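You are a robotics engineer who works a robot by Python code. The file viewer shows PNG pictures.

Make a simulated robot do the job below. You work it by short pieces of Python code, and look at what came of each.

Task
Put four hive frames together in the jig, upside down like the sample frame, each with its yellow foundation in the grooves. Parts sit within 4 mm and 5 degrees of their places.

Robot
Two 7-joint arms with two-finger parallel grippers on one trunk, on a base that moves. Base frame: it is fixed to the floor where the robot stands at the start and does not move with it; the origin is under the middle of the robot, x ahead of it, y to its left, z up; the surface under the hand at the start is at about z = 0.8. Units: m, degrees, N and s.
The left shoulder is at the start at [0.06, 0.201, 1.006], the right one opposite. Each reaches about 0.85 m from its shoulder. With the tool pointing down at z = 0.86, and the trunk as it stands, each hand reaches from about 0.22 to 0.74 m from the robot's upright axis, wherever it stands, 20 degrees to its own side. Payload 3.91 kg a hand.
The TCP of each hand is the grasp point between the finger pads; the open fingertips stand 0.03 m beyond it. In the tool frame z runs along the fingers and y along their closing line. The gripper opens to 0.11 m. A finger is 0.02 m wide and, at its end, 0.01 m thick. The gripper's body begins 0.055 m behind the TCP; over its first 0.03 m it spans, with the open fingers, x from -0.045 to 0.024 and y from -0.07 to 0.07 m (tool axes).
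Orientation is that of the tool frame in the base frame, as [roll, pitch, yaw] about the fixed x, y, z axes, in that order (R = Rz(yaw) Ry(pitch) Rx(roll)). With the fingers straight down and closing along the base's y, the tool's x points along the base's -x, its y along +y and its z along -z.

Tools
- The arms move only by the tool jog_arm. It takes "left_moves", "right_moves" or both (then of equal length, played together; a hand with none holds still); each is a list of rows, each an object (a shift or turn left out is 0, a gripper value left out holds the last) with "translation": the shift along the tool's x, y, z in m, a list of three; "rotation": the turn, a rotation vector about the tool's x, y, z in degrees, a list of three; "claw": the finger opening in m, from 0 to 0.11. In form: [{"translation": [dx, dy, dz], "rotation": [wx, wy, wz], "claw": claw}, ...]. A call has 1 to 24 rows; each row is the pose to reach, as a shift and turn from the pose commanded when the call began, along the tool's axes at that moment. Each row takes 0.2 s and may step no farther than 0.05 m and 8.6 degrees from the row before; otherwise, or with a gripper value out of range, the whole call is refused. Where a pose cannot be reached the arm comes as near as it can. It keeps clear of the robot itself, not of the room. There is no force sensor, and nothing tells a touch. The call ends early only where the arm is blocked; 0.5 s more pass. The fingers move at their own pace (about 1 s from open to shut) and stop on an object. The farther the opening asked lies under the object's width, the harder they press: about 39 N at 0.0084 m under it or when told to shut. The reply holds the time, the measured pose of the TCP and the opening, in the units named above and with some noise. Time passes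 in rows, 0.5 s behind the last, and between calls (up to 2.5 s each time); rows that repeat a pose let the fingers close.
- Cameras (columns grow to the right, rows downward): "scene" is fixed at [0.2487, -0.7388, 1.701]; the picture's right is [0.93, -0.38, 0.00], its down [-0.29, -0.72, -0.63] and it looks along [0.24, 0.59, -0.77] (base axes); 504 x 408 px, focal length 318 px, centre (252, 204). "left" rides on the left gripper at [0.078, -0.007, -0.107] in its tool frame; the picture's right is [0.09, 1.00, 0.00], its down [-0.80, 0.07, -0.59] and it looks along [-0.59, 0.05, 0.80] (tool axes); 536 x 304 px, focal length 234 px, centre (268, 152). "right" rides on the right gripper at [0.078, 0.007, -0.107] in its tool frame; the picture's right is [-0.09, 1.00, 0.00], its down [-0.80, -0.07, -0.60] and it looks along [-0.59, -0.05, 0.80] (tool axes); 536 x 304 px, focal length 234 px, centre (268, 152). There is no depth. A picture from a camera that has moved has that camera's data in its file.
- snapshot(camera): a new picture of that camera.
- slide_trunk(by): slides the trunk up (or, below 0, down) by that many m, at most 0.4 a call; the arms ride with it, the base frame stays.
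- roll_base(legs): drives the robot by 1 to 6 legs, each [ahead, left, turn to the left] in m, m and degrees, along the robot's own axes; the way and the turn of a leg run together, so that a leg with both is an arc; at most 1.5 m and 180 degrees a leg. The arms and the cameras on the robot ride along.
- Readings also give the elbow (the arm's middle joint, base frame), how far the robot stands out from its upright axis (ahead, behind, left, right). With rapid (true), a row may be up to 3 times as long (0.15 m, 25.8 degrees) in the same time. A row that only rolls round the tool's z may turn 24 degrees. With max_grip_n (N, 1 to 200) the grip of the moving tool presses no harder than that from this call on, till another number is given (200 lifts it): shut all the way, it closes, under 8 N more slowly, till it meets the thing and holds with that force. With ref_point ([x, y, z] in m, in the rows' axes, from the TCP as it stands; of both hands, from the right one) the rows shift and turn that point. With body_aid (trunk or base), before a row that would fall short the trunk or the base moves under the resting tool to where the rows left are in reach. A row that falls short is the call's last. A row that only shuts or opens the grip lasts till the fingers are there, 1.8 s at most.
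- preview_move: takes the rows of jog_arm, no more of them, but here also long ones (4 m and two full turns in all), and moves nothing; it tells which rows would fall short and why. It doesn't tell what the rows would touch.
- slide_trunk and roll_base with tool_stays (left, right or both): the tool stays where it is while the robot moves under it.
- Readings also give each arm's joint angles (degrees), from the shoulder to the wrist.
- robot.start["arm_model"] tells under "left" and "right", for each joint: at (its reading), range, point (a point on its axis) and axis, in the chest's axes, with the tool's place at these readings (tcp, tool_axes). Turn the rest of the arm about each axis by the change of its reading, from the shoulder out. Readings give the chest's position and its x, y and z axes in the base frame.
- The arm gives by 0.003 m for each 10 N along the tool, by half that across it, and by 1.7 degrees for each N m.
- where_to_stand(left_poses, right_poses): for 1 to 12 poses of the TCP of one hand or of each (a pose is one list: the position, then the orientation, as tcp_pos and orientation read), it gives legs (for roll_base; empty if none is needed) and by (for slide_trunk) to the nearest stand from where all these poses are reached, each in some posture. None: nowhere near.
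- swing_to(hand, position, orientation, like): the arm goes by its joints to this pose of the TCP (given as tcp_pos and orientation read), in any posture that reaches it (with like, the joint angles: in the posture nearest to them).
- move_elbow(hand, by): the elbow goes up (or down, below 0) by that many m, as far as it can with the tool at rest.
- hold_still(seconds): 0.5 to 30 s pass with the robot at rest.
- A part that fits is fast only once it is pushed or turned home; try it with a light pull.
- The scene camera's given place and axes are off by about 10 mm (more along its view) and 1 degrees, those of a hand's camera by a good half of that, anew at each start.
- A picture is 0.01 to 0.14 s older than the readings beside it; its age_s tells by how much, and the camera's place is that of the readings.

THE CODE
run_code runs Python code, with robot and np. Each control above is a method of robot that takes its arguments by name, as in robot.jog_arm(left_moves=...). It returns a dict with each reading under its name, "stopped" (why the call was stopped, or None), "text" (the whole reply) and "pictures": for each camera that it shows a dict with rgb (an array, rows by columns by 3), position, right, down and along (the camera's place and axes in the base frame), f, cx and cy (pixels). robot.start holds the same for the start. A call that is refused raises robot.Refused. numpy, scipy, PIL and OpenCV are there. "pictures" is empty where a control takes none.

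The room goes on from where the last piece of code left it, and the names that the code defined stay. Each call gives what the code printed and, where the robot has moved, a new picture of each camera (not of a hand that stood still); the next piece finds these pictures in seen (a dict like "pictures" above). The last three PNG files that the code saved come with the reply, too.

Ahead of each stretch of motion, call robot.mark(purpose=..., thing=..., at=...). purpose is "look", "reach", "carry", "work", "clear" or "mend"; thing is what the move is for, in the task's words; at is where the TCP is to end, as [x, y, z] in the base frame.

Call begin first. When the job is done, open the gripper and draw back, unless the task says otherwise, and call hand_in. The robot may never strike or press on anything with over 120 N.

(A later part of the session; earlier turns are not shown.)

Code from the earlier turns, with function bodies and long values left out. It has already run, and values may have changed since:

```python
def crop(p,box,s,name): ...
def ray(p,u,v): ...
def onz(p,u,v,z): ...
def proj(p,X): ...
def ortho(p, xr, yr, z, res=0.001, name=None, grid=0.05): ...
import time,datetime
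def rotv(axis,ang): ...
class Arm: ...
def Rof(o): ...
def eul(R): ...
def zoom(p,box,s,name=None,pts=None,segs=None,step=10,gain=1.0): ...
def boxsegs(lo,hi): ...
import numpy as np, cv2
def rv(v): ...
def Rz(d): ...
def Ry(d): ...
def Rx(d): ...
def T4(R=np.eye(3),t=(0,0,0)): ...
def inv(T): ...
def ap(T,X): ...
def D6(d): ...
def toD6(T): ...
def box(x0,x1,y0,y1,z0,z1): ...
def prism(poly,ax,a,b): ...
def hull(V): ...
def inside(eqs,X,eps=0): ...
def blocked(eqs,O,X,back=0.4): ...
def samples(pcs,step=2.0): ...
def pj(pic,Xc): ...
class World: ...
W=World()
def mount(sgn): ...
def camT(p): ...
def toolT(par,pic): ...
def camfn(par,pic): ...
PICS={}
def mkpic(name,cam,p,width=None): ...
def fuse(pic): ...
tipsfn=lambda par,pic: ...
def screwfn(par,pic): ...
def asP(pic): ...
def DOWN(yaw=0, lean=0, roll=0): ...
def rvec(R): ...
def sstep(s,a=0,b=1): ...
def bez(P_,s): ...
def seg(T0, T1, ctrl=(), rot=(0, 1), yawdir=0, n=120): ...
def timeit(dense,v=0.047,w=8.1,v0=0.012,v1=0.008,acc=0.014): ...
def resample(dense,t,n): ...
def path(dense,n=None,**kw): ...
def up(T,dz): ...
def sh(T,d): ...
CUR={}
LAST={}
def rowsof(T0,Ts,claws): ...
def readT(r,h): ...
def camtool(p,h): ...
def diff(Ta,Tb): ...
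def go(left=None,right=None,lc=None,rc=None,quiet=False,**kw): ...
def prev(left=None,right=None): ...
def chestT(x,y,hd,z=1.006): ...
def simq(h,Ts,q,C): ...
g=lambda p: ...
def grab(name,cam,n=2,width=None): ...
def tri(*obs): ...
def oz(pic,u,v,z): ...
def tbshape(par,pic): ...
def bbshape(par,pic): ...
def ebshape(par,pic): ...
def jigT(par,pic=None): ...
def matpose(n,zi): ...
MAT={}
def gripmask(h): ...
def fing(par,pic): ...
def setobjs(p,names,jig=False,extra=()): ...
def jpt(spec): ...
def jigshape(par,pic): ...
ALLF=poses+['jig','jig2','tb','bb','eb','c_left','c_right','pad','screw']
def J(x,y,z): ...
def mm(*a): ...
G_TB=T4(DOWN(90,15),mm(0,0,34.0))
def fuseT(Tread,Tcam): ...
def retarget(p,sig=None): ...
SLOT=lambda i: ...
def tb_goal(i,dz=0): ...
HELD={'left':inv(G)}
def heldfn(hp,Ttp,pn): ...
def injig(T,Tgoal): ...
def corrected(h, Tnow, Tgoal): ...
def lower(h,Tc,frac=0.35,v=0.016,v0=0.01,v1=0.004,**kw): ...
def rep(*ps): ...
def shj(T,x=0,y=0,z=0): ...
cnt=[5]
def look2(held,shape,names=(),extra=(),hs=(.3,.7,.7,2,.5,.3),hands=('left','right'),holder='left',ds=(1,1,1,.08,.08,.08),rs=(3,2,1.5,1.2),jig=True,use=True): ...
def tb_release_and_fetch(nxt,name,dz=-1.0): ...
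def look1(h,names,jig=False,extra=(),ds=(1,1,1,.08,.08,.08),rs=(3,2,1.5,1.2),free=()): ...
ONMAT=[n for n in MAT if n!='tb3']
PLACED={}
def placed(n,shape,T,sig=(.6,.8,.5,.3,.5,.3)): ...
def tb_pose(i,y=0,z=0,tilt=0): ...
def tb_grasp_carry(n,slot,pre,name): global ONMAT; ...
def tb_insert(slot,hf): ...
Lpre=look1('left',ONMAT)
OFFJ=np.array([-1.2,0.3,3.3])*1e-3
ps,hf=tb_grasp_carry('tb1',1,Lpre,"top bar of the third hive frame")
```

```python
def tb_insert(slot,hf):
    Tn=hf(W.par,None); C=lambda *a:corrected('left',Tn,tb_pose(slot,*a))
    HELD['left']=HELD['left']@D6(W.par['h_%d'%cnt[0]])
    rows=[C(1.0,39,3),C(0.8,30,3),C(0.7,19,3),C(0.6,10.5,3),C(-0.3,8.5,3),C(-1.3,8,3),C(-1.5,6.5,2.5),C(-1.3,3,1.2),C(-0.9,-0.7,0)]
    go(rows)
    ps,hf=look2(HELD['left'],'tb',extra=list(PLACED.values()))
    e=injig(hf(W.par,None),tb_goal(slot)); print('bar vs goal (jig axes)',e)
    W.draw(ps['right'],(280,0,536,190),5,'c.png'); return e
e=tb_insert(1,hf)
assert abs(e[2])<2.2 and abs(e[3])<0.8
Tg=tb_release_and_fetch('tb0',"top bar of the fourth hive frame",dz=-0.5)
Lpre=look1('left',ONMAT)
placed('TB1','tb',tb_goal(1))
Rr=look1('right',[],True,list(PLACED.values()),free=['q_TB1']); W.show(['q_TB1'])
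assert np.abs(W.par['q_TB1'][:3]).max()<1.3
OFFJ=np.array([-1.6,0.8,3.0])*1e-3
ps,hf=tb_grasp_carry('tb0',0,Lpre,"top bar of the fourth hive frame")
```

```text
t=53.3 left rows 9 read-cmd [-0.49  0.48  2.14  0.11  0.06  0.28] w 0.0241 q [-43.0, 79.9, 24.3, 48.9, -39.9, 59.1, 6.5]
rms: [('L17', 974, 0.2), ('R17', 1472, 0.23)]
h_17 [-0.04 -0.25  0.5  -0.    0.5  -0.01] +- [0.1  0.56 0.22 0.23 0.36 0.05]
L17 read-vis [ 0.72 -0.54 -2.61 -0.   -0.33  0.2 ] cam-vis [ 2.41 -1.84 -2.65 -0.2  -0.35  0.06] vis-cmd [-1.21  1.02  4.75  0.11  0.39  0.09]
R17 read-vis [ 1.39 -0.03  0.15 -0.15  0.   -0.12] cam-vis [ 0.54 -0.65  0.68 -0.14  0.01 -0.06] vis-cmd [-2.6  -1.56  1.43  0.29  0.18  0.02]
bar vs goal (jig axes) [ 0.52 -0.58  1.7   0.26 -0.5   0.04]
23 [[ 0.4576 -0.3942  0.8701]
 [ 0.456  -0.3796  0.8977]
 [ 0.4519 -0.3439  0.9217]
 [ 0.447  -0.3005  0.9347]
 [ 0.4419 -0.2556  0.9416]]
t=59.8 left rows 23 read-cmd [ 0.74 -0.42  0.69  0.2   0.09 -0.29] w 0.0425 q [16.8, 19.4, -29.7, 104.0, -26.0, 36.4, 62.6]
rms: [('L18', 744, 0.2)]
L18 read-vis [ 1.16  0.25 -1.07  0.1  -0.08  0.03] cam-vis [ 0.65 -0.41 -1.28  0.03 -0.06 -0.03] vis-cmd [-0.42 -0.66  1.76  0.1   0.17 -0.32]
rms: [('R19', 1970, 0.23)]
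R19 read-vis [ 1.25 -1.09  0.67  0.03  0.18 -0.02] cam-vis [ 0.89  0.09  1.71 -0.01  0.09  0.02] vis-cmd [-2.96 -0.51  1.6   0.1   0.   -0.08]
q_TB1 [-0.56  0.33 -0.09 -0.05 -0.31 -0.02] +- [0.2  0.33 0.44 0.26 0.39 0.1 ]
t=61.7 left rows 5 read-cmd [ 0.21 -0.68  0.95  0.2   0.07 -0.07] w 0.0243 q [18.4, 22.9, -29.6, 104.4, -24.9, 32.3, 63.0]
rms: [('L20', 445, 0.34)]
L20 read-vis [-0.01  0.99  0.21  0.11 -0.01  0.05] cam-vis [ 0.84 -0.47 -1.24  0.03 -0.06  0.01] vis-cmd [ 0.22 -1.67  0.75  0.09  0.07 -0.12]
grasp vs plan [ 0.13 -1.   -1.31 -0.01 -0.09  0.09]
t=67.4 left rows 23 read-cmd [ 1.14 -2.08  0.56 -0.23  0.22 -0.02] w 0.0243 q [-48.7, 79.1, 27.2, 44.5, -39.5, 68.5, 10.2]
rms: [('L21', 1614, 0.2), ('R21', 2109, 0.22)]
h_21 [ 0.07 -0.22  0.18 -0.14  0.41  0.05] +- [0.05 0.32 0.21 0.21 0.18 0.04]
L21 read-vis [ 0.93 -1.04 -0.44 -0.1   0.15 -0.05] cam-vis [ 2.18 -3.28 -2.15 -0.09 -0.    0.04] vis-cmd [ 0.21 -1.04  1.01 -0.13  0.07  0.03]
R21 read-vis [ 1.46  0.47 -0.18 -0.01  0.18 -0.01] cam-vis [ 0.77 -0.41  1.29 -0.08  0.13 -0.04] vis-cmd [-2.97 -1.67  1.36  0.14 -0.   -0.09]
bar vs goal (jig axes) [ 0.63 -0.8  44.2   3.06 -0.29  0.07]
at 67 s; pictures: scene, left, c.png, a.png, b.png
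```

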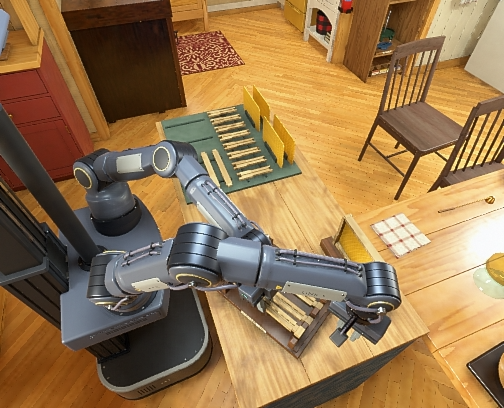

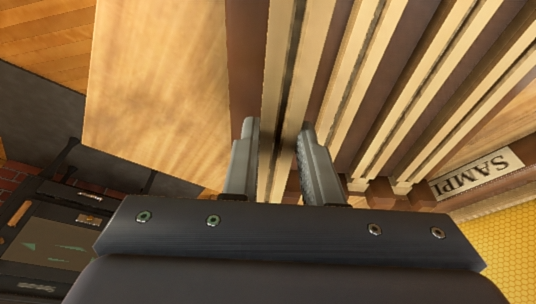

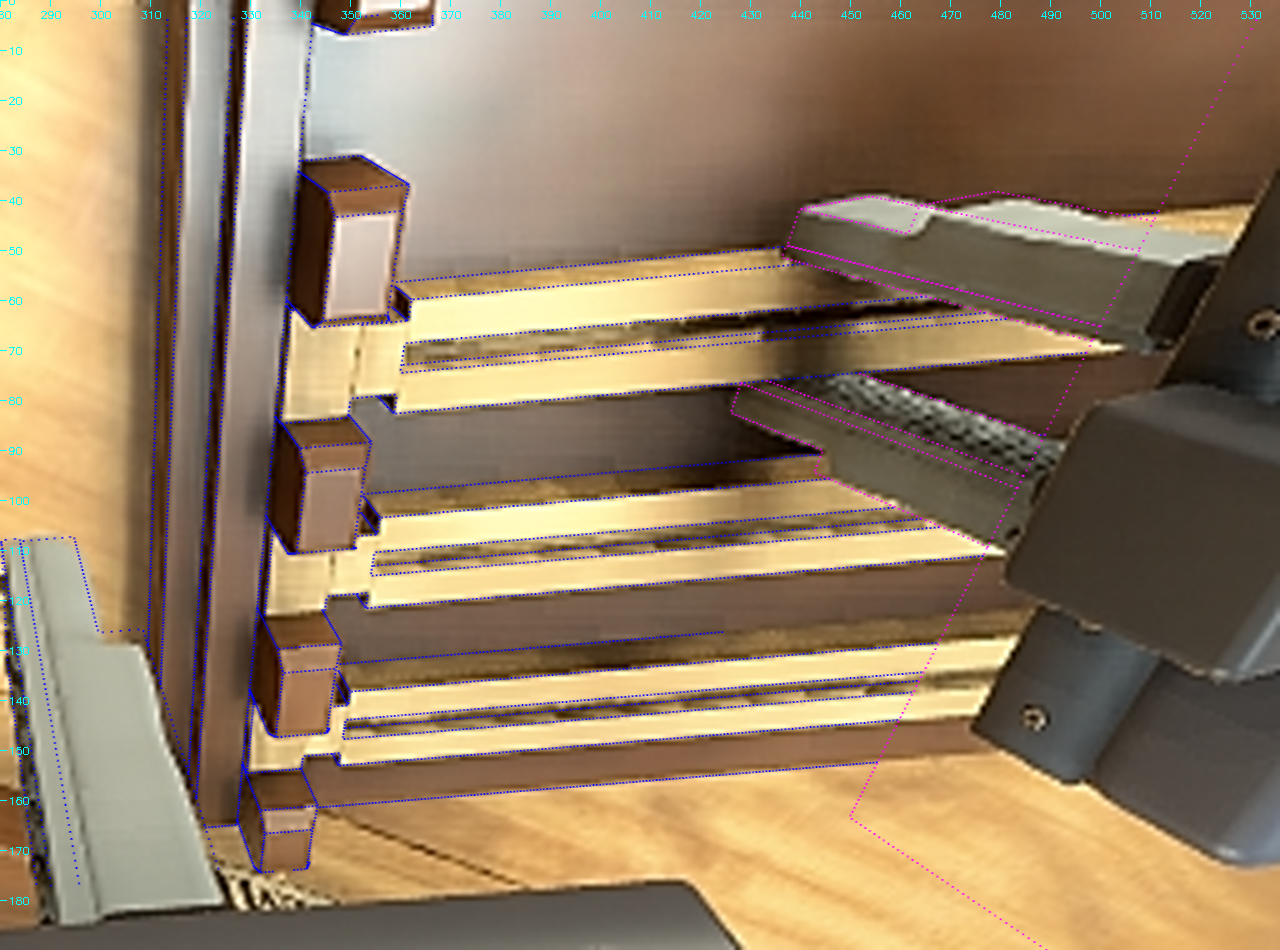

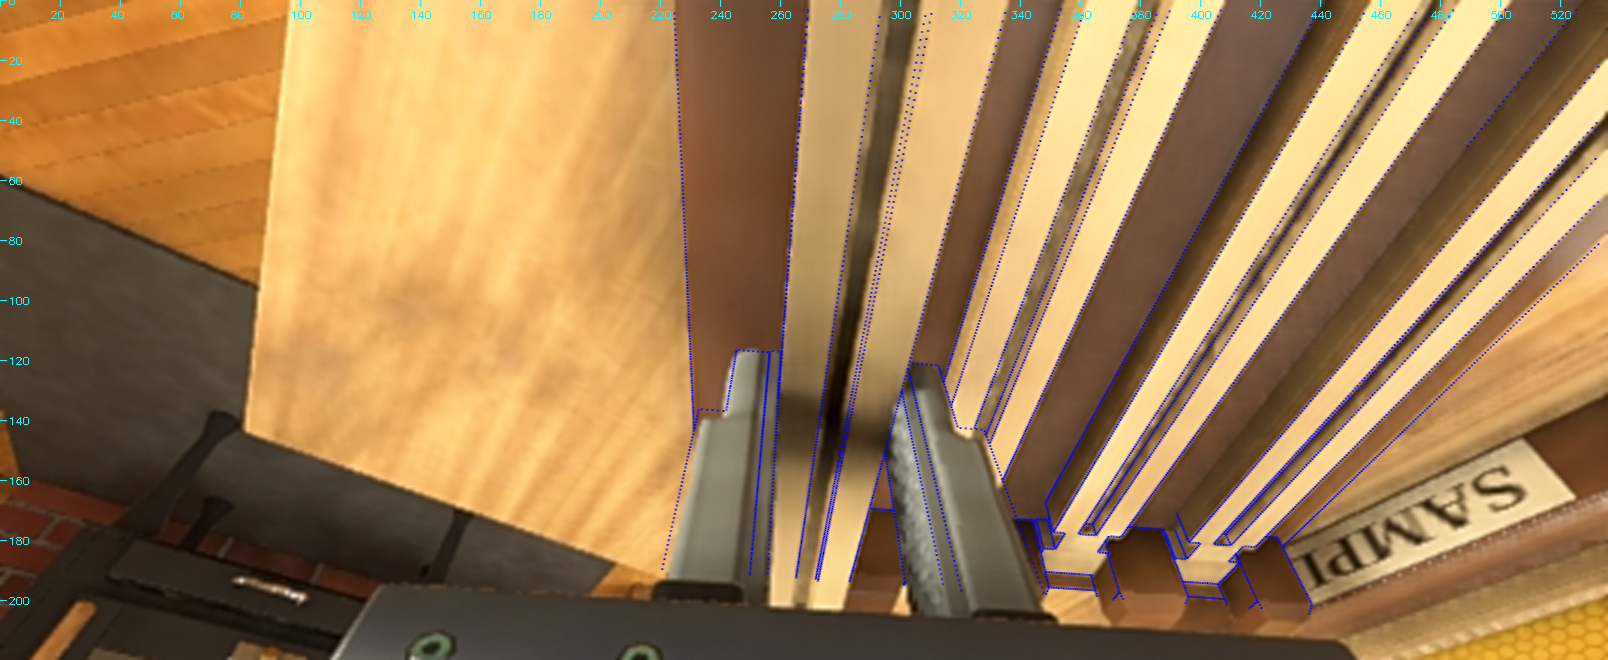

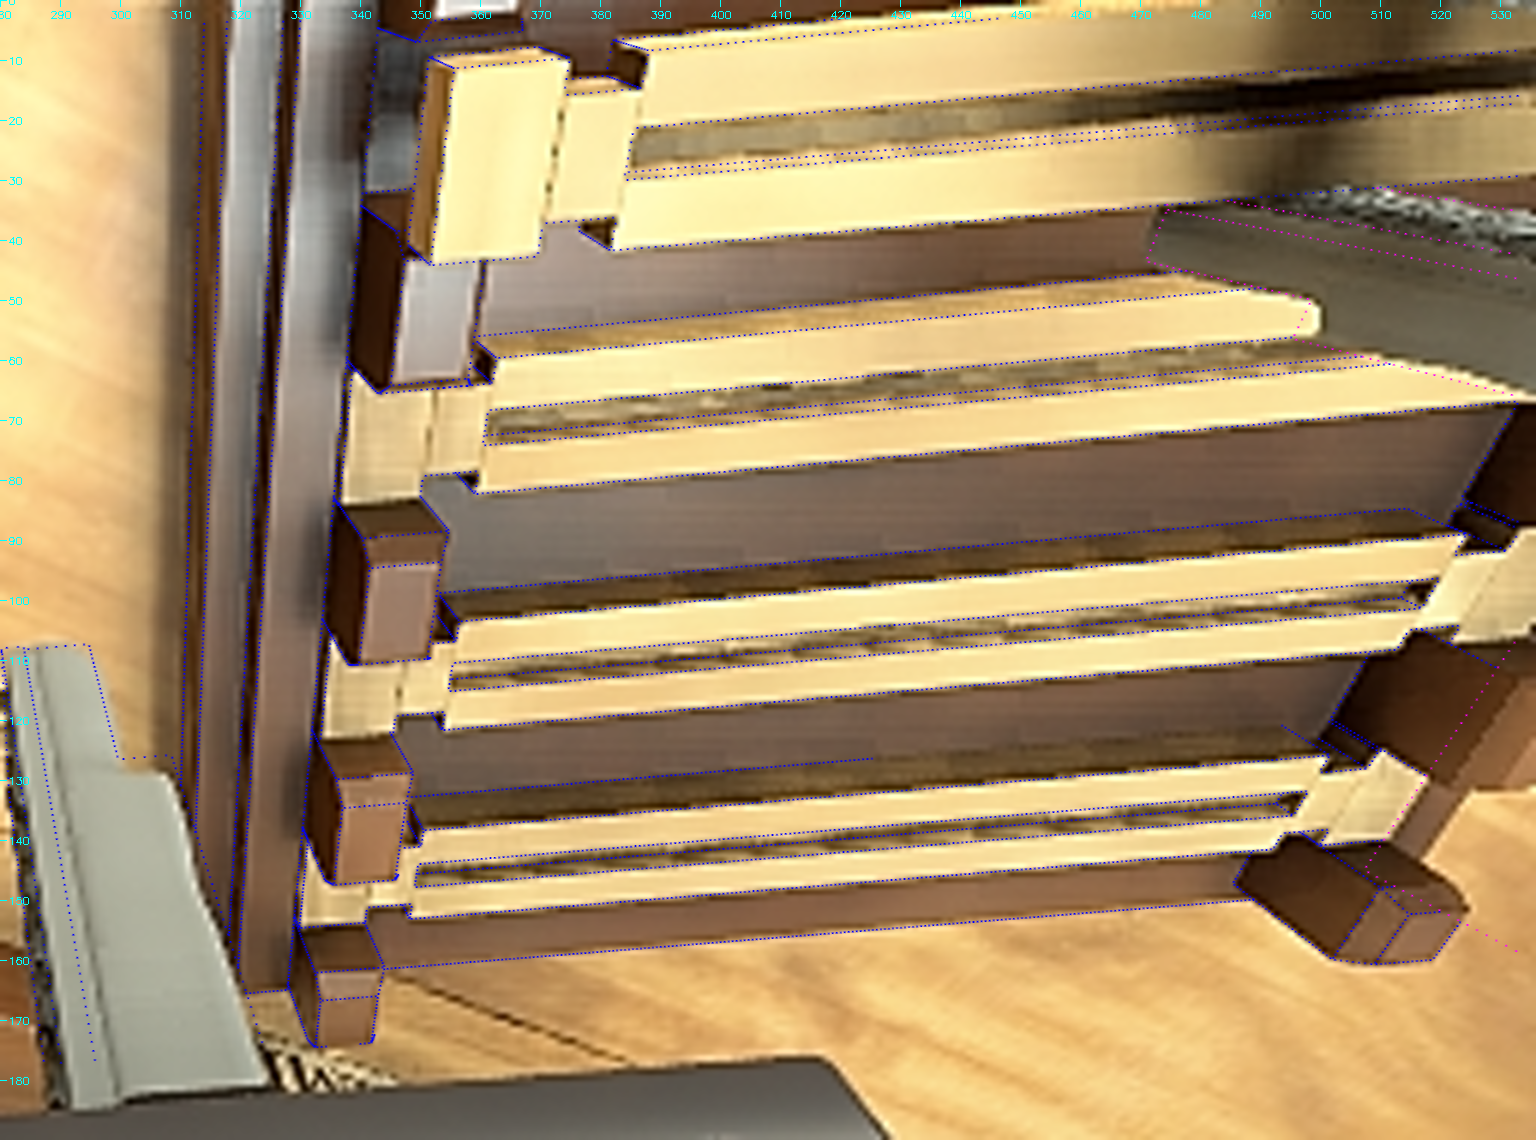

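```python
Tn=hf(W.par,None); C=lambda *a:corrected('left',Tn,tb_pose(0,*a))
HELD['left']=HELD['left']@D6(W.par['h_%d'%cnt[0]])
go([C(0.3,38,3),C(0.2,29,3),C(0.1,18,3),C(0,9.5,3),C(-1.5,7,3),C(-2.8,6.5,3),C(-3.0,5,2.5),C(-2.8,1.5,1.2),C(-2.4,-1.8,0)])
ps,hf=look2(HELD['left'],'tb',extra=list(PLACED.values()))
e=injig(hf(W.par,None),tb_goal(0)); print('bar vs goal (jig axes)',e)
W.draw(ps['right'],(280,0,536,190),5,'c.png')
```

```text
t=69.5 left rows 9 read-cmd [1.1  0.36 2.82 0.26 0.03 0.16] w 0.0243 q [-46.9, 80.0, 25.2, 51.6, -41.2, 58.2, 13.1]
rms: [('L22', 1100, 0.16), ('R22', 1884, 0.23)]
h_22 [ 0.03  0.21  0.46  0.2   0.32 -0.05] +- [0.12 0.57 0.29 0.32 0.44 0.06]
L22 read-vis [ 0.79  0.75 -0.59  0.03  0.03  0.09] cam-vis [ 1.62 -1.44 -1.32  0.   -0.07 -0.02] vis-cmd [ 0.3  -0.39  3.4   0.24  0.    0.07]
R22 read-vis [ 1.39  0.29 -0.3  -0.01  0.15 -0.05] cam-vis [ 0.7  -0.58  1.18 -0.08  0.09 -0.08] vis-cmd [-3.   -1.28  1.47  0.15  0.03 -0.05]
bar vs goal (jig axes) [ 0.48 -1.97  1.    0.09 -0.55 -0.  ]
at 70 s; pictures: scene, left, c.png
```

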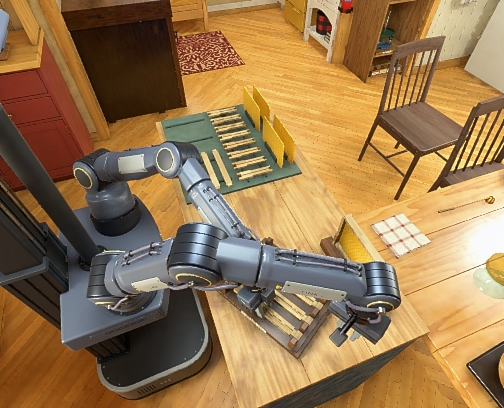

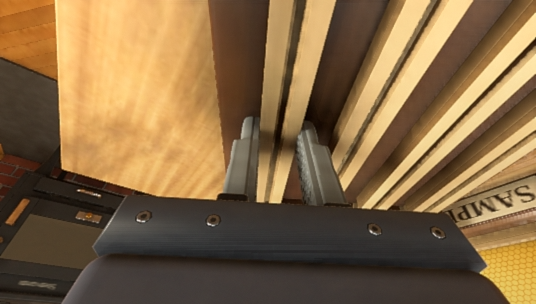

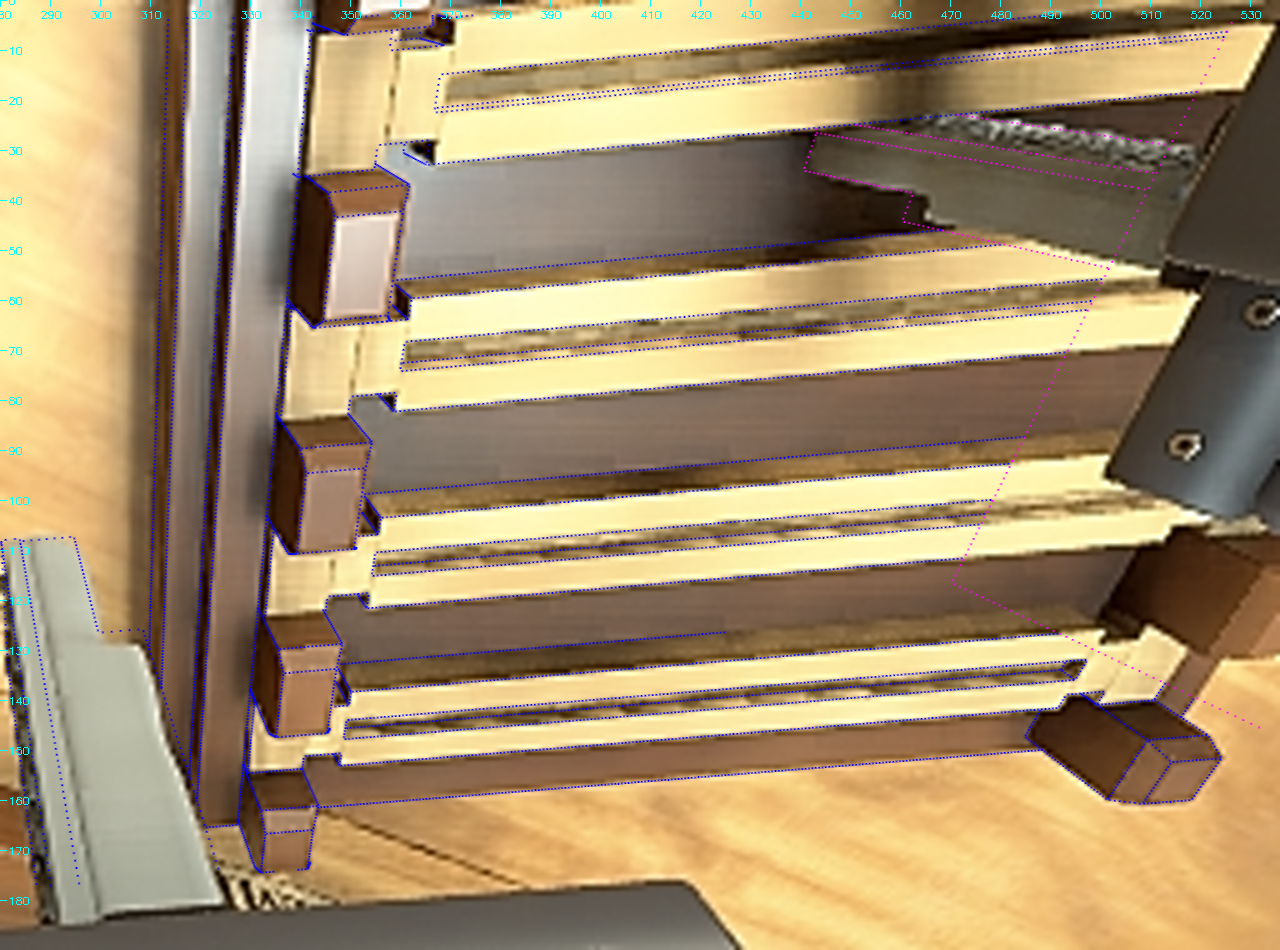

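```python
t0=time.time()
GP=[PICS[n] for n in ['L0','L2','L3b','L4','L8','L10','L11','L13','L16','L18','L21','R0','R1','R2','R3b','R4','R9','R11','R14','R16','R19','R21']]
for p in GP: W.prior['d_'+p['name']][1][:]=[.8,.8,.8,.08,.08,.08]
W.par['pad'][1]=30.0; W.prior['pad'][0][1]=30.0; W.prior['pad'][1][1]=0.15
GF=ALLF+['p_tb3g','p_tb2g','h_cur','h_11','h_16','h_21','q_TB3','q_TB2','q_TB1']+['d_'+p['name'] for p in GP]
W.fit(GP,GF,rs=(1.3,),thr=6); print(time.time()-t0)
W.show(['p_jig','zmat','jig','jig2','tb','bb','eb','c_left','c_right','pad','q_TB3','q_TB2','q_TB1']+['p_eb%d'%i for i in range(8)])
rep(*GP)
```

```text
rms: [('L0', 3115, 0.19), ('L2', 2707, 0.17), ('L3b', 2085, 0.19), ('L4', 787, 0.32), ('L8', 1998, 0.19), ('L10', 1591, 0.2), ('L11', 971, 0.2), ('L13', 1232, 0.2), ('L16', 1390, 0.17), ('L18', 754, 0.19), ('L21', 1636, 0.15), ('R0', 3310, 0.2), ('R1', 2933, 0.18), ('R2', 1358, 0.33), ('R3b', 1065, 0.2), ('R4', 1169, 0.22), ('R9', 1304, 0.2), ('R11', 1315, 0.21), ('R14', 1700, 0.19), ('R16', 1681, 0.18), ('R19', 2075, 0.22), ('R21', 2107, 0.18)]
16.938283443450928
p_jig [ 479.86 -383.69  820.78   27.06] +- [0.21 0.2  0.32 0.02]
zmat [817.78 818.03 817.94] +- [0.34 0.52 0.35]
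jig [117.16 148.87  23.03  51.97  26.18  20.78 110.65 126.36  30.2   36.41   3.12   2.66 139.59  11.72 111.87] +- [0.08 0.1  0.23 0.04 0.05 0.07 0.08 0.09 0.07 0.07 0.05 0.06 0.09 0.07 0.2 ]
jig2 [127.07] +- [0.09]
tb [ 99.76 110.17 125.77  12.64   8.13  13.77   3.34   5.  ] +- [0.1  0.12 0.12 0.01 0.05 0.03 0.01 0.  ]
bb [ 99.54 110.06  11.32   8.31   9.37   9.19] +- [0.12 0.12 0.07 0.14 0.36 0.4 ]
eb [ 14.35  50.57  57.96 130.5  140.49  17.62  13.66   8.2    8.04   9.27   1.86   4.     2.71   2.11   4.16] +- [0.06 0.16 0.16 0.19 0.2  0.03 0.03 0.03 0.12 0.03 0.02 0.   0.07 0.31 0.64]
c_left [ 4.9  -6.82 -1.56  0.09  0.25  0.2 ] +- [0.08 0.07 0.18 0.02 0.03 0.03]
c_right [ 3.86 -0.36 -6.14 -1.31 -0.77 -0.51] +- [0.08 0.05 0.18 0.02 0.03 0.03]
pad [ 9.93 30.06  0.61] +- [0.03 0.14 0.01]
q_TB3 [0.01 0.5  0.44 0.01 0.29 0.  ] +- [0.09 0.14 0.12 0.07 0.12 0.05]
q_TB2 [-0.7  -0.3   0.38 -0.01  0.43  0.04] +- [0.08 0.13 0.14 0.07 0.14 0.04]
q_TB1 [-0.68  0.62  0.22 -0.05  0.44 -0.  ] +- [0.12 0.28 0.28 0.22 0.2  0.08]
p_eb0 [534.81  98.79  -2.27] +- [0.36 0.29 0.26]
p_eb1 [537.27 161.38  -1.96] +- [0.38 0.31 0.2 ]
p_eb2 [538.98 224.51  -2.06] +- [0.41 0.3  0.15]
p_eb3 [541.28 287.6   -2.03] +- [0.4  0.31 0.12]
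p_eb4 [543.76 350.71  -2.03] +- [0.32 0.3  0.05]
p_eb5 [546.05 413.73  -2.03] +- [0.28 0.33 0.05]
p_eb6 [548.24 476.72  -2.05] +- [0.29 0.37 0.05]
p_eb7 [550.46 539.38  -2.01] +- [0.32 0.43 0.07]
Traceback (most recent call last):
  File "code34", line 9, in <module>
    rep(*GP)
    ~~~^^^^^
  File "code25", line 20, in rep
    T=toolT(W.par,p); print(p['name'],'read-vis',diff(p['read'],T).round(2),'cam-vis',diff(p['Tcam'],T).round(2),'vis-cmd',diff(T,p['cmd']).round(2))
                                                                                                                                  ~^^^^^^^
KeyError: 'cmd'
at 70 s; pictures: none, as the robot has not moved
```

```python
for i in range(8): W.par['p_eb%d'%i][:]=[534.8+2.24*i,98.75+62.97*i,-2.04]
G_EL=T4(DOWN(0,15),mm(69-30*np.sin(np.radians(15)),0,-1.5+30*np.cos(np.radians(15))))
# right hand on the end bar: tool z=-L, tool y=+N
G_ER=T4(np.array([[0,0,-1.],[-1,0,0],[0,1,0]]),mm(138,0,4.6)); print(np.linalg.det(G_ER[:3,:3]))
def eb_hand(nh=90,beta=40,p=(0.50,0.05,0.98)):
    n=np.array([np.cos(np.radians(nh)),np.sin(np.radians(nh)),0]); z=np.array([0,0,1.]); b=np.radians(beta)
    L=np.cos(b)*z-np.sin(b)*n; N=np.sin(b)*z+np.cos(b)*n; R=np.stack([L,np.cross(N,L),N],1)
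    return T4(R,np.array(p)-R@mm(69,0,4.6))
def eb_goal(i,side,dz=0,Tb=None):
    # side -1: right end (N=+jig y); +1: left end
    N=np.array([0,-side,0.]); L=np.array([0,0,1.]); R=np.stack([L,np.cross(N,L),N],1)
    yc=side*(W.par['tb'][0]+W.par['tb'][1])/2
    base=jigT(W.par)@T4(t=mm(SLOT(i),0,0))
    if Tb is None and 'q_TB%d'%i in W.par:
        q=W.par['q_TB%d'%i]; base=base@T4(Rz(q[5]),mm(-q[0],-q[1],0))
    return base@T4(R,mm(0,yc+side*4.6,dz))
C0=chestT(0.0207,-0.077,0.1)
qL=np.radians(LAST['r']['left_joint angles']); qR=np.radians(LAST['r']['right_joint angles'])
for nh,beta in ((90,40),(105,40),(75,40)):
    Hn=eb_hand(nh,beta); print('--',nh,beta,(Hn@G_EL)[:3,3],(Hn@G_ER)[:3,3],eul(Hn@G_ER)[:0] if 0 else '')
    for i in (0,7):
        Tg=MAT['eb%d'%i][1](W.par)@G_EL
        qs,e=simq('left',path(seg(CUR['left'],Tg,[[0.45,0,1.0]])),qL,C0); print('pick',i,qs[-1].round(),round(e,4))
        pth=path(seg(Tg,Hn@G_EL,[Tg[:3,3]+[0,0,.1]])); qs,e=simq('left',pth,np.radians(qs[-1]),C0); print(' hand',len(pth),qs[-1].round(),round(e,4),np.abs(qs[:,5]).min())
    qs,e=simq('right',path(seg(CUR['right'],Hn@G_ER)),qR,C0); print('right hand',qs[-1].round(),round(e,4)); q1=np.radians(qs[-1])
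    for i,s_ in ((3,-1),(0,-1),(3,1),(0,1)):
        pth=path(seg(Hn@G_ER,eb_goal(i,s_)@G_ER,yawdir=-s_)); qs,e=simq('right',pth,q1,C0); print(' place',i,s_,len(pth),qs[-1].round(),round(e,4))
```

```text
1.0
-- 90 40 [0.5    0.0725 0.9888] [0.5    0.0056 1.0329] 
pick 0 [ -1.  45.   5.  88. -39.  39.  29.] 0.0
 hand 15 [ 58.  59.  78.  93. -14.  62. -78.] 0.0 25.54082286463167
pick 7 [ 41.  63.  14.  24. -19.  70. -39.] 0.0
 hand 17 [ 51.  45.  58.  93.   9.  61. -97.] 0.0 61.216726338446016
right hand [-25.  36.   2.  84.  21.  53.  15.] 0.0
 place 3 -1 12 [  5.  41. -12.  59. -12.  76. -38.] 0.0
 place 0 -1 14 [ 11.  20. -16.  87. -14.  65. -49.] 0.0
 place 3 1 22 [-49.  42. -60.  92.  17.  64. 143.] 0.0
 place 0 1 22 [-65.  10. -69. 120. -13.  56. 157.] 0.0
-- 105 40 [0.4942 0.0717 0.9888] [0.5115 0.0072 1.0329] 
pick 0 [ -1.  45.   5.  88. -39.  39.  29.] 0.0
 hand 13 [ 66.  56.  82. 105. -19.  44. -67.] 0.0 21.168792399335544
pick 7 [ 41.  63.  14.  24. -19.  70. -39.] 0.0
 hand 16 [ 59.  40.  63. 105.  14.  43. -94.] 0.0 43.195171577158646
right hand [-22.  43.   4.  72.  20.  67.   4.] 0.0
 place 3 -1 12 [  5.  41. -13.  59. -11.  76. -38.] 0.0
 place 0 -1 14 [ 11.  20. -17.  87. -14.  65. -49.] 0.0
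 place 3 1 24 [-49.  42. -60.  92.  17.  64. 143.] 0.0
 place 0 1 24 [-63.   9. -66. 120. -14.  57. 158.] 0.0
-- 75 40 [0.5058 0.0717 0.9888] [0.4885 0.0072 1.0329] 
pick 0 [ -1.  45.   5.  88. -39.  39.  29.] 0.0
 hand 17 [ 49.  62.  74.  81. -13.  79. -85.] 0.0 28.63398144036224
pick 7 [ 41.  63.  14.  24. -19.  70. -39.] 0.0
 hand 18 [ 42.  51.  54.  80.   5.  78. -99.] 0.0 67.11939864150375
right hand [-30.  30.  -1.  93.  19.  40.  30.] 0.0
 place 3 -1 13 [  5.  41. -11.  59. -13.  76. -38.] 0.0
 place 0 -1 14 [ 11.  20. -16.  87. -14.  65. -49.] 0.0
 place 3 1 20 [-49.  42. -60.  92.  17.  64. 143.] 0.0
 place 0 1 20 [-69.  12. -74. 120. -10.  56. 154.] 0.0
at 70 s; pictures: none, as the robot has not moved
```

```python
def g_el(lean):
    a=np.radians(lean); zt=0.0 if lean<20 else 1.2
    return T4(DOWN(0,lean),mm(70-30*np.sin(a),0,zt+30*np.cos(a)))
LEAN=lambda i:15 if i<6 else 25
OFFM=np.array([-0.7,-0.3,1.0])*1e-3
c=CUR['left']; a=c[:3,3]
robot.mark(purpose="clear",thing="top bar in the jig",at=(a+[0,0,0.06]).tolist())
go([c],lc=[0.042],quiet=True)
Tg=sh(MAT['eb0'][1](W.par)@g_el(15),-OFFM); Tp=up(Tg,0.02); b=Tp[:3,3]
robot.mark(purpose="reach",thing="end bar for the first hive frame",at=Tg[:3,3].tolist())
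pl=path(seg(c,Tp,[a+[0,0,0.17],(a+b)/2+[0,0,0.05],b+[-0.01,0,0.08]],rot=(0.15,0.9),yawdir=1))
prev(pl)
r=go(pl,lc=[None]*4+[0.048])
Lpre=look1('left',ONMAT)
placed('TB0','tb',tb_goal(0))
Rr=look1('right',[],True,list(PLACED.values()),free=['q_TB0']); W.show(['q_TB0'])
W.draw(Lpre,None,3,'a.png');W.draw(Rr,(280,0,536,190),5,'b.png');
```

```text
every row is in reach
t=74.5 left rows 16 read-cmd [ 0.   -1.13  1.78  0.01  0.2  -0.06] w 0.0481 q [-0.7, 42.6, 7.4, 87.8, -38.9, 42.7, 28.4]
rms: [('L23', 1262, 0.23)]
L23 read-vis [-0.06 -1.77  0.89  0.03  0.05  0.01] cam-vis [ 1.56 -1.04 -1.03  0.08 -0.01 -0.03] vis-cmd [ 0.06  0.64  0.89 -0.03  0.15 -0.07]
rms: [('R24', 2280, 0.21)]
R24 read-vis [ 0.19  0.95  0.12  0.06  0.07 -0.03] cam-vis [-0.49  0.13  1.59 -0.03  0.01 -0.06] vis-cmd [-1.7  -1.84  1.25  0.07  0.11 -0.07]
q_TB0 [-0.4   0.44  0.05 -0.08  0.   -0.03] +- [0.15 0.33 0.46 0.28 0.47 0.08]
at 75 s; pictures: scene, left, a.png, b.png
```

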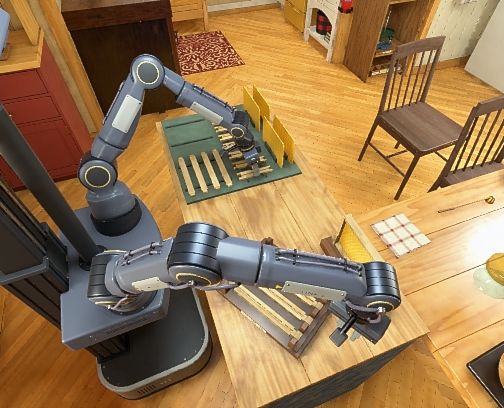

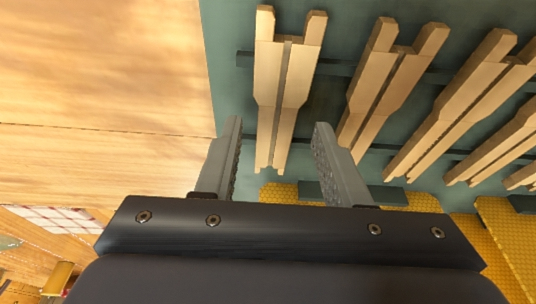

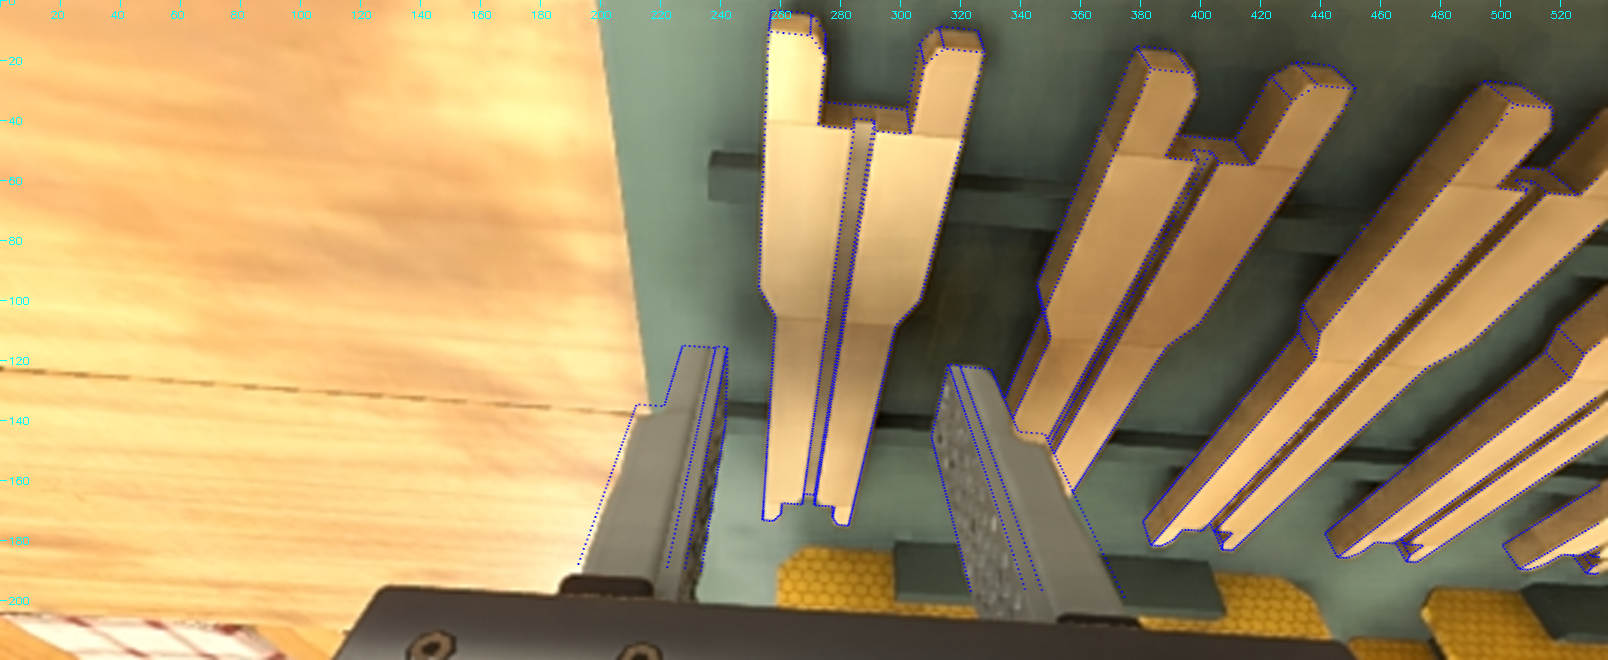

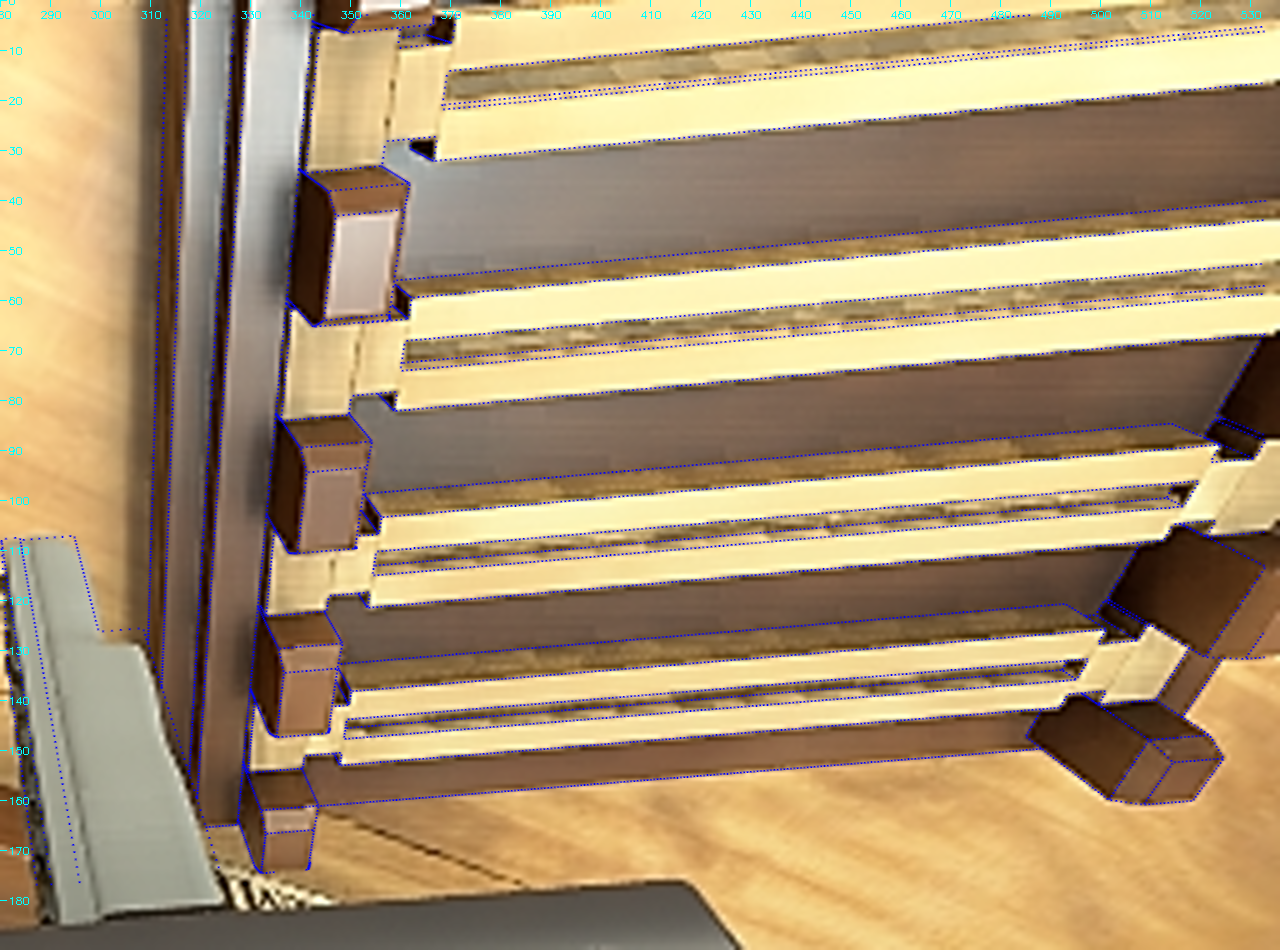

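```python
OFF={'left':np.array([-0.5,0.0,1.0])*1e-3,'right':np.array([-1.2,-1.0,1.2])*1e-3}
Tg=MAT['eb0'][1](W.par)@g_el(15)
Tc=corrected('left',toolT(W.par,Lpre),up(Tg,-0.0003))
pl=lower('left',Tc,frac=0.6,v1=0.003); go(pl+[Tc,Tc],lc=[None]*(len(pl)+1)+[0.0])
def eb_inhand(n):
    global ONMAT
    ONMAT=[m for m in ONMAT if m!=n]
    W.add('g_'+n,np.zeros(6),[1,2,.3,.5,.3,1]); f=lambda par,pic=None:MAT[n][1](par)@D6(par['g_'+n])
    p=look1('left',ONMAT,False,[('eb',f,True)],free=['g_'+n]); G=inv(f(W.par))@toolT(W.par,p)
    print('grasp vs plan',diff(G,g_el(LEAN(int(n[2])))).round(2),W.par['g_'+n].round(2)); HELD['left']=inv(G); return G,p
G,p=eb_inhand('eb0')
HN=eb_hand(90,40,(0.50,0.04,0.98))
TL=sh(HN@G,-OFF['left']); TR=sh(HN@T4(t=mm(45,0,0))@G_ER,-OFF['right'])
a=CUR['left'][:3,3]
dl=seg(CUR['left'],TL,[a+[-0.01,0,0.13]],rot=(0.15,1)); dr=seg(CUR['right'],TR,[[0.5,-0.3,1.10]])
n=max(len(path(dl)),len(path(dr))); pl=path(dl,n); pr=path(dr,n); print(n)
prev(pl,pr)
Tf=sh(HN@G_ER,-OFF['right'])
prev(pl+[TL]*3,pr+path(seg(TR,Tf),3))
for T in pl[::2]:
    B=T@HELD['left']; print(ap(B,mm(0,0,0)),ap(B,mm(140,0,0)))
```

```text
t=76.5 left rows 5 read-cmd [-0.44 -1.4   1.47 -0.13  0.05 -0.15] w 0.0259 q [-0.8, 44.4, 6.1, 88.8, -40.1, 39.5, 29.8]
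rms: [('L25', 963, 0.2)]
L25 read-vis [-0.09 -1.23  0.68  0.03  0.02  0.05] cam-vis [ 2.64 -0.97  0.46 -0.04 -0.02  0.06] vis-cmd [-0.35 -0.17  0.79 -0.15  0.03 -0.2 ]
grasp vs plan [ 0.45 -0.85 -0.3  -0.27 -0.14  0.06] [-0.83  0.31 -0.08  0.15  0.01 -0.19]
16
every row is in reach
every row is in reach
[0.5325 0.0989 0.835 ] [0.6724 0.094  0.835 ]
[0.5272 0.1052 0.873 ] [0.6644 0.0803 0.8845]
[0.5268 0.1138 0.8892] [0.6519 0.0586 0.9192]
[0.5285 0.1178 0.8993] [0.6331 0.0381 0.9473]
[0.5299 0.1167 0.9068] [0.6081 0.0206 0.9719]
[0.5284 0.1101 0.913 ] [0.5778 0.0072 0.9941]
[0.5207 0.098  0.9186] [ 0.5422 -0.0019  1.0142]
[0.5061 0.0847 0.9224] [ 0.5095 -0.0075  1.0277]
at 77 s; pictures: scene, left
```

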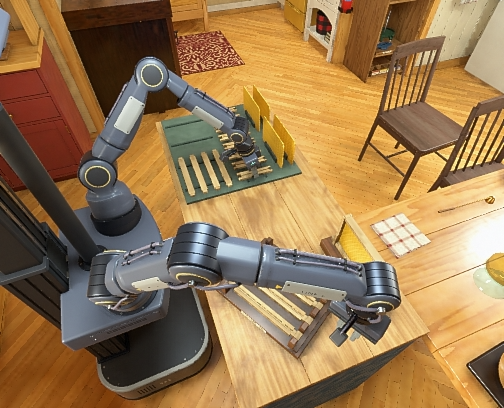

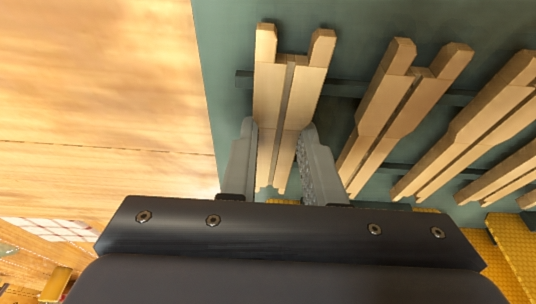

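```python
robot.mark(purpose="carry",thing="end bar for the first hive frame, to the right hand",at=TL[:3,3].tolist())
r=go(pl,pr,rc=0.03)
def look_ho(held):
    cnt[0]+=1; k=cnt[0]; L=grab('L%d'%k,'left',3); R=grab('R%d'%k,'right',3)
    W.add('h_%d'%k,np.zeros(6),[.5,.3,.5,.3,.7,.3]); hf=heldfn(L,held,'h_%d'%k)
    for p,o in ((L,R),(R,L)):
        W.shapes['f'+o['name']]=(lambda o:lambda par,pic:fing(par,o))(o)
        use=(lambda o:fuse(o))(o)
        setobjs(p,[],False,[('eb',hf,True),('f'+o['name'],(lambda o:lambda par,pic:toolT(par,o))(o),False)])
        W.prior['d_'+p['name']][1][:]=[1.2,1.2,1.2,.1,.1,.1]
    W.fit([L,R],['d_'+L['name'],'d_'+R['name'],'h_%d'%k],rs=(4,3,2,1.5,1.2),thr=6); W.show(['h_%d'%k]); rep(L,R)
    Gr=inv(hf(W.par,None))@toolT(W.par,R); print('right tool vs plan (bar axes L,W,N)',diff(Gr,G_ER).round(2))
    return L,R,hf,Gr
L,R,hf,Gr=look_ho(HELD['left'])
W.draw(L,None,3,'a.png');W.draw(R,None,3,'b.png');
```

```text
t=80.9 left rows 16 read-cmd [ 0.75 -1.2   0.66  0.14  0.08  0.34] w 0.0258 q [57.0, 57.4, 76.9, 94.3, -12.2, 59.7, -77.9]
t=80.9 right rows 16 read-cmd [-0.2  -1.82  2.67 -0.   -0.2  -0.1 ] w 0.0301 q [-23.2, 30.3, 0.2, 82.9, 20.9, 60.2, 13.8]
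rms: [('L26', 285, 0.49), ('R26', 253, 0.36)]
h_26 [ 0.44 -0.95 -0.03  0.14  0.01 -0.25] +- [0.1  0.05 0.19 0.21 0.1  0.05]
L26 read-vis [-0.11  0.11 -0.38 -0.01  0.02 -0.  ] cam-vis [ 0.76 -0.57 -1.09 -0.08  0.02  0.03] vis-cmd [ 0.86 -1.31  1.04  0.14  0.06  0.34]
R26 read-vis [ 0.04 -0.15  0.42  0.14 -0.12 -0.06] cam-vis [ 0.05  0.97  0.65 -0.05  0.08  0.03] vis-cmd [-0.24 -1.68  2.25 -0.14 -0.08 -0.04]
right tool vs plan (bar axes L,W,N) [44.99  0.71  1.49 -0.34 -0.29 -0.1 ]
at 81 s; pictures: scene, right, left, a.png, b.png
```

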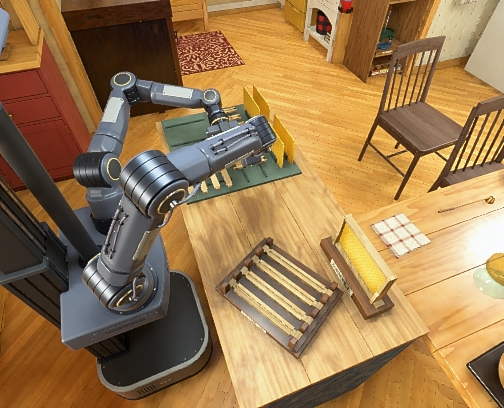

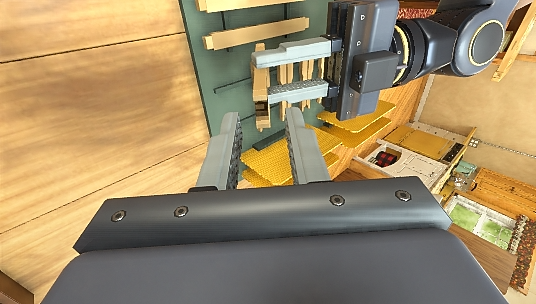

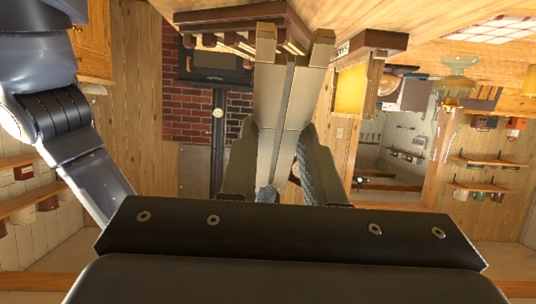

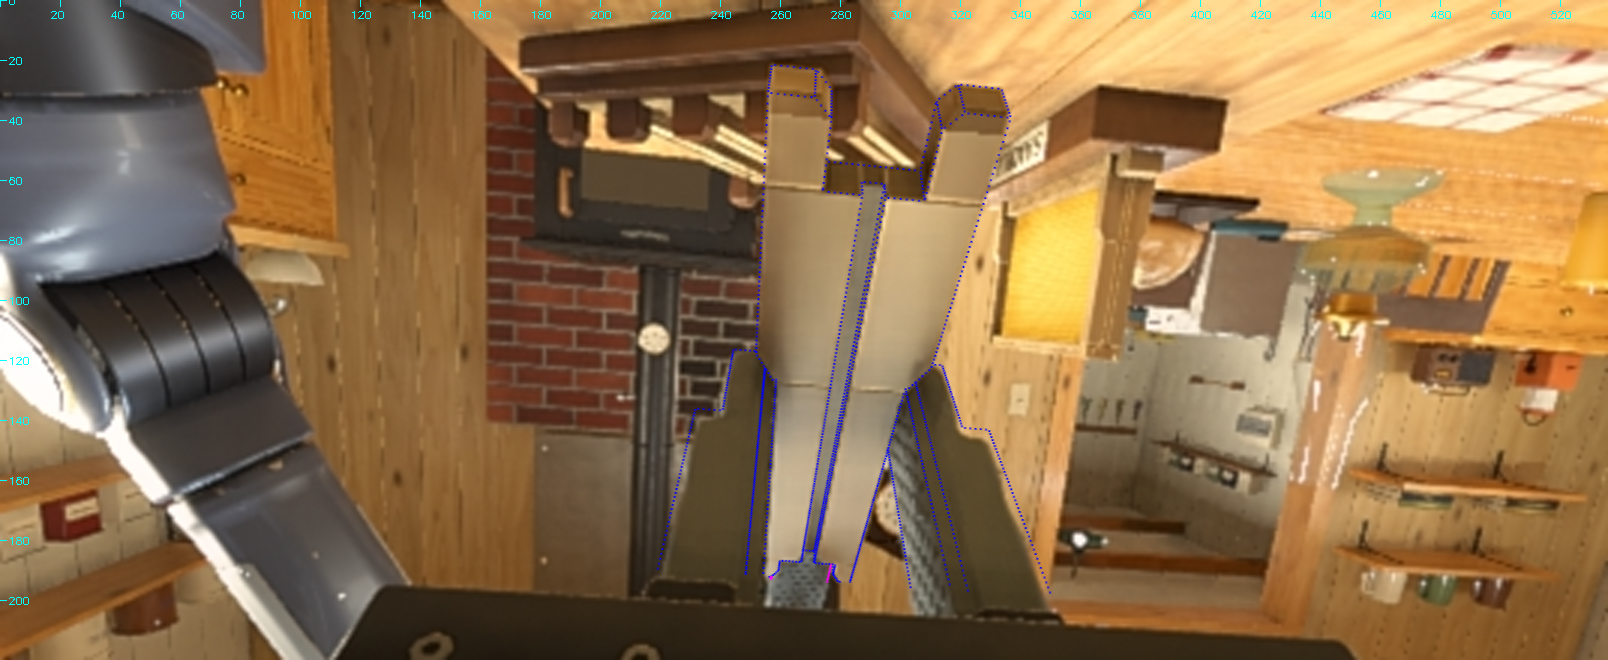

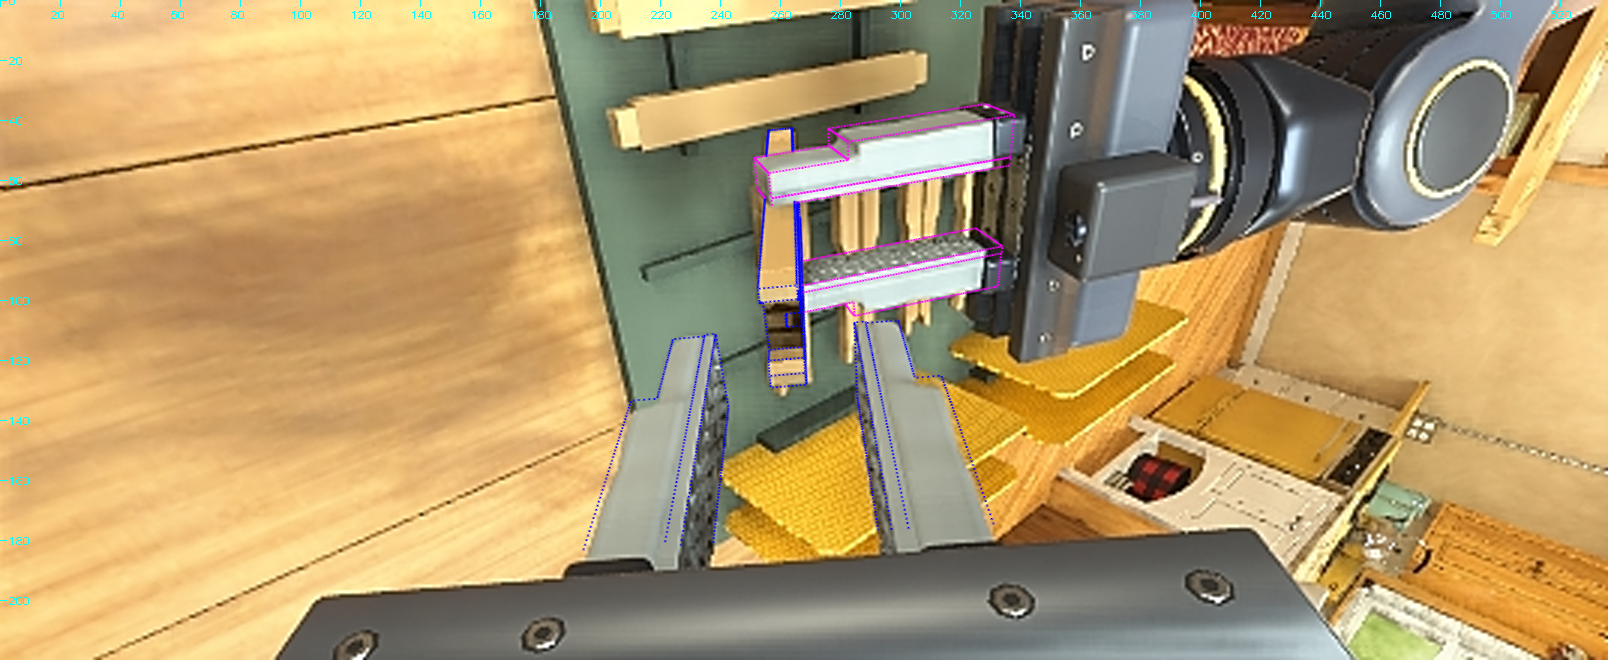

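```python
HELD['left']=HELD['left']@D6(W.par['h_%d'%cnt[0]])
Tc=hf(W.par,None)@G_ER@inv(toolT(W.par,R))@CUR['right']
pr=path(seg(CUR['right'],Tc),v=0.02,v1=0.004,acc=0.006)
robot.mark(purpose="reach",thing="end bar for the first hive frame, in the left hand",at=Tc[:3,3].tolist())
r=go(None,pr+[Tc,Tc],rc=[None]*(len(pr)+1)+[0.0])
L,R,hf,Gr=look_ho(HELD['left'])
W.draw(L,(180,0,400,210),5,'a.png');W.draw(R,(180,0,400,200),5,'b.png');
```

```text
t=82.8 right rows 6 read-cmd [-1.38 -0.7   0.91  0.01 -0.06 -0.33] w 0.0093 q [-23.9, 34.1, 1.3, 85.6, 22.0, 53.5, 12.6]
rms: [('L27', 260, 0.41), ('R27', 192, 0.53)]
h_27 [ 0.05 -0.03  0.02  0.21  0.17  0.14] +- [0.1  0.05 0.19 0.21 0.12 0.05]
L27 read-vis [-0.53 -0.56 -0.13  0.01  0.   -0.04] cam-vis [ 1.96 -1.8   0.22 -0.01  0.07  0.03] vis-cmd [ 0.09 -0.64  0.09  0.23  0.08  0.38]
R27 read-vis [ 0.31  0.66  0.    0.04 -0.04 -0.04] cam-vis [ 0.6   0.64  1.25 -0.03 -0.04  0.05] vis-cmd [-1.69 -1.36  0.91 -0.04 -0.02 -0.29]
right tool vs plan (bar axes L,W,N) [-0.11 -1.05  0.   -0.45 -0.15 -0.3 ]
at 83 s; pictures: scene, right, a.png, b.png
```

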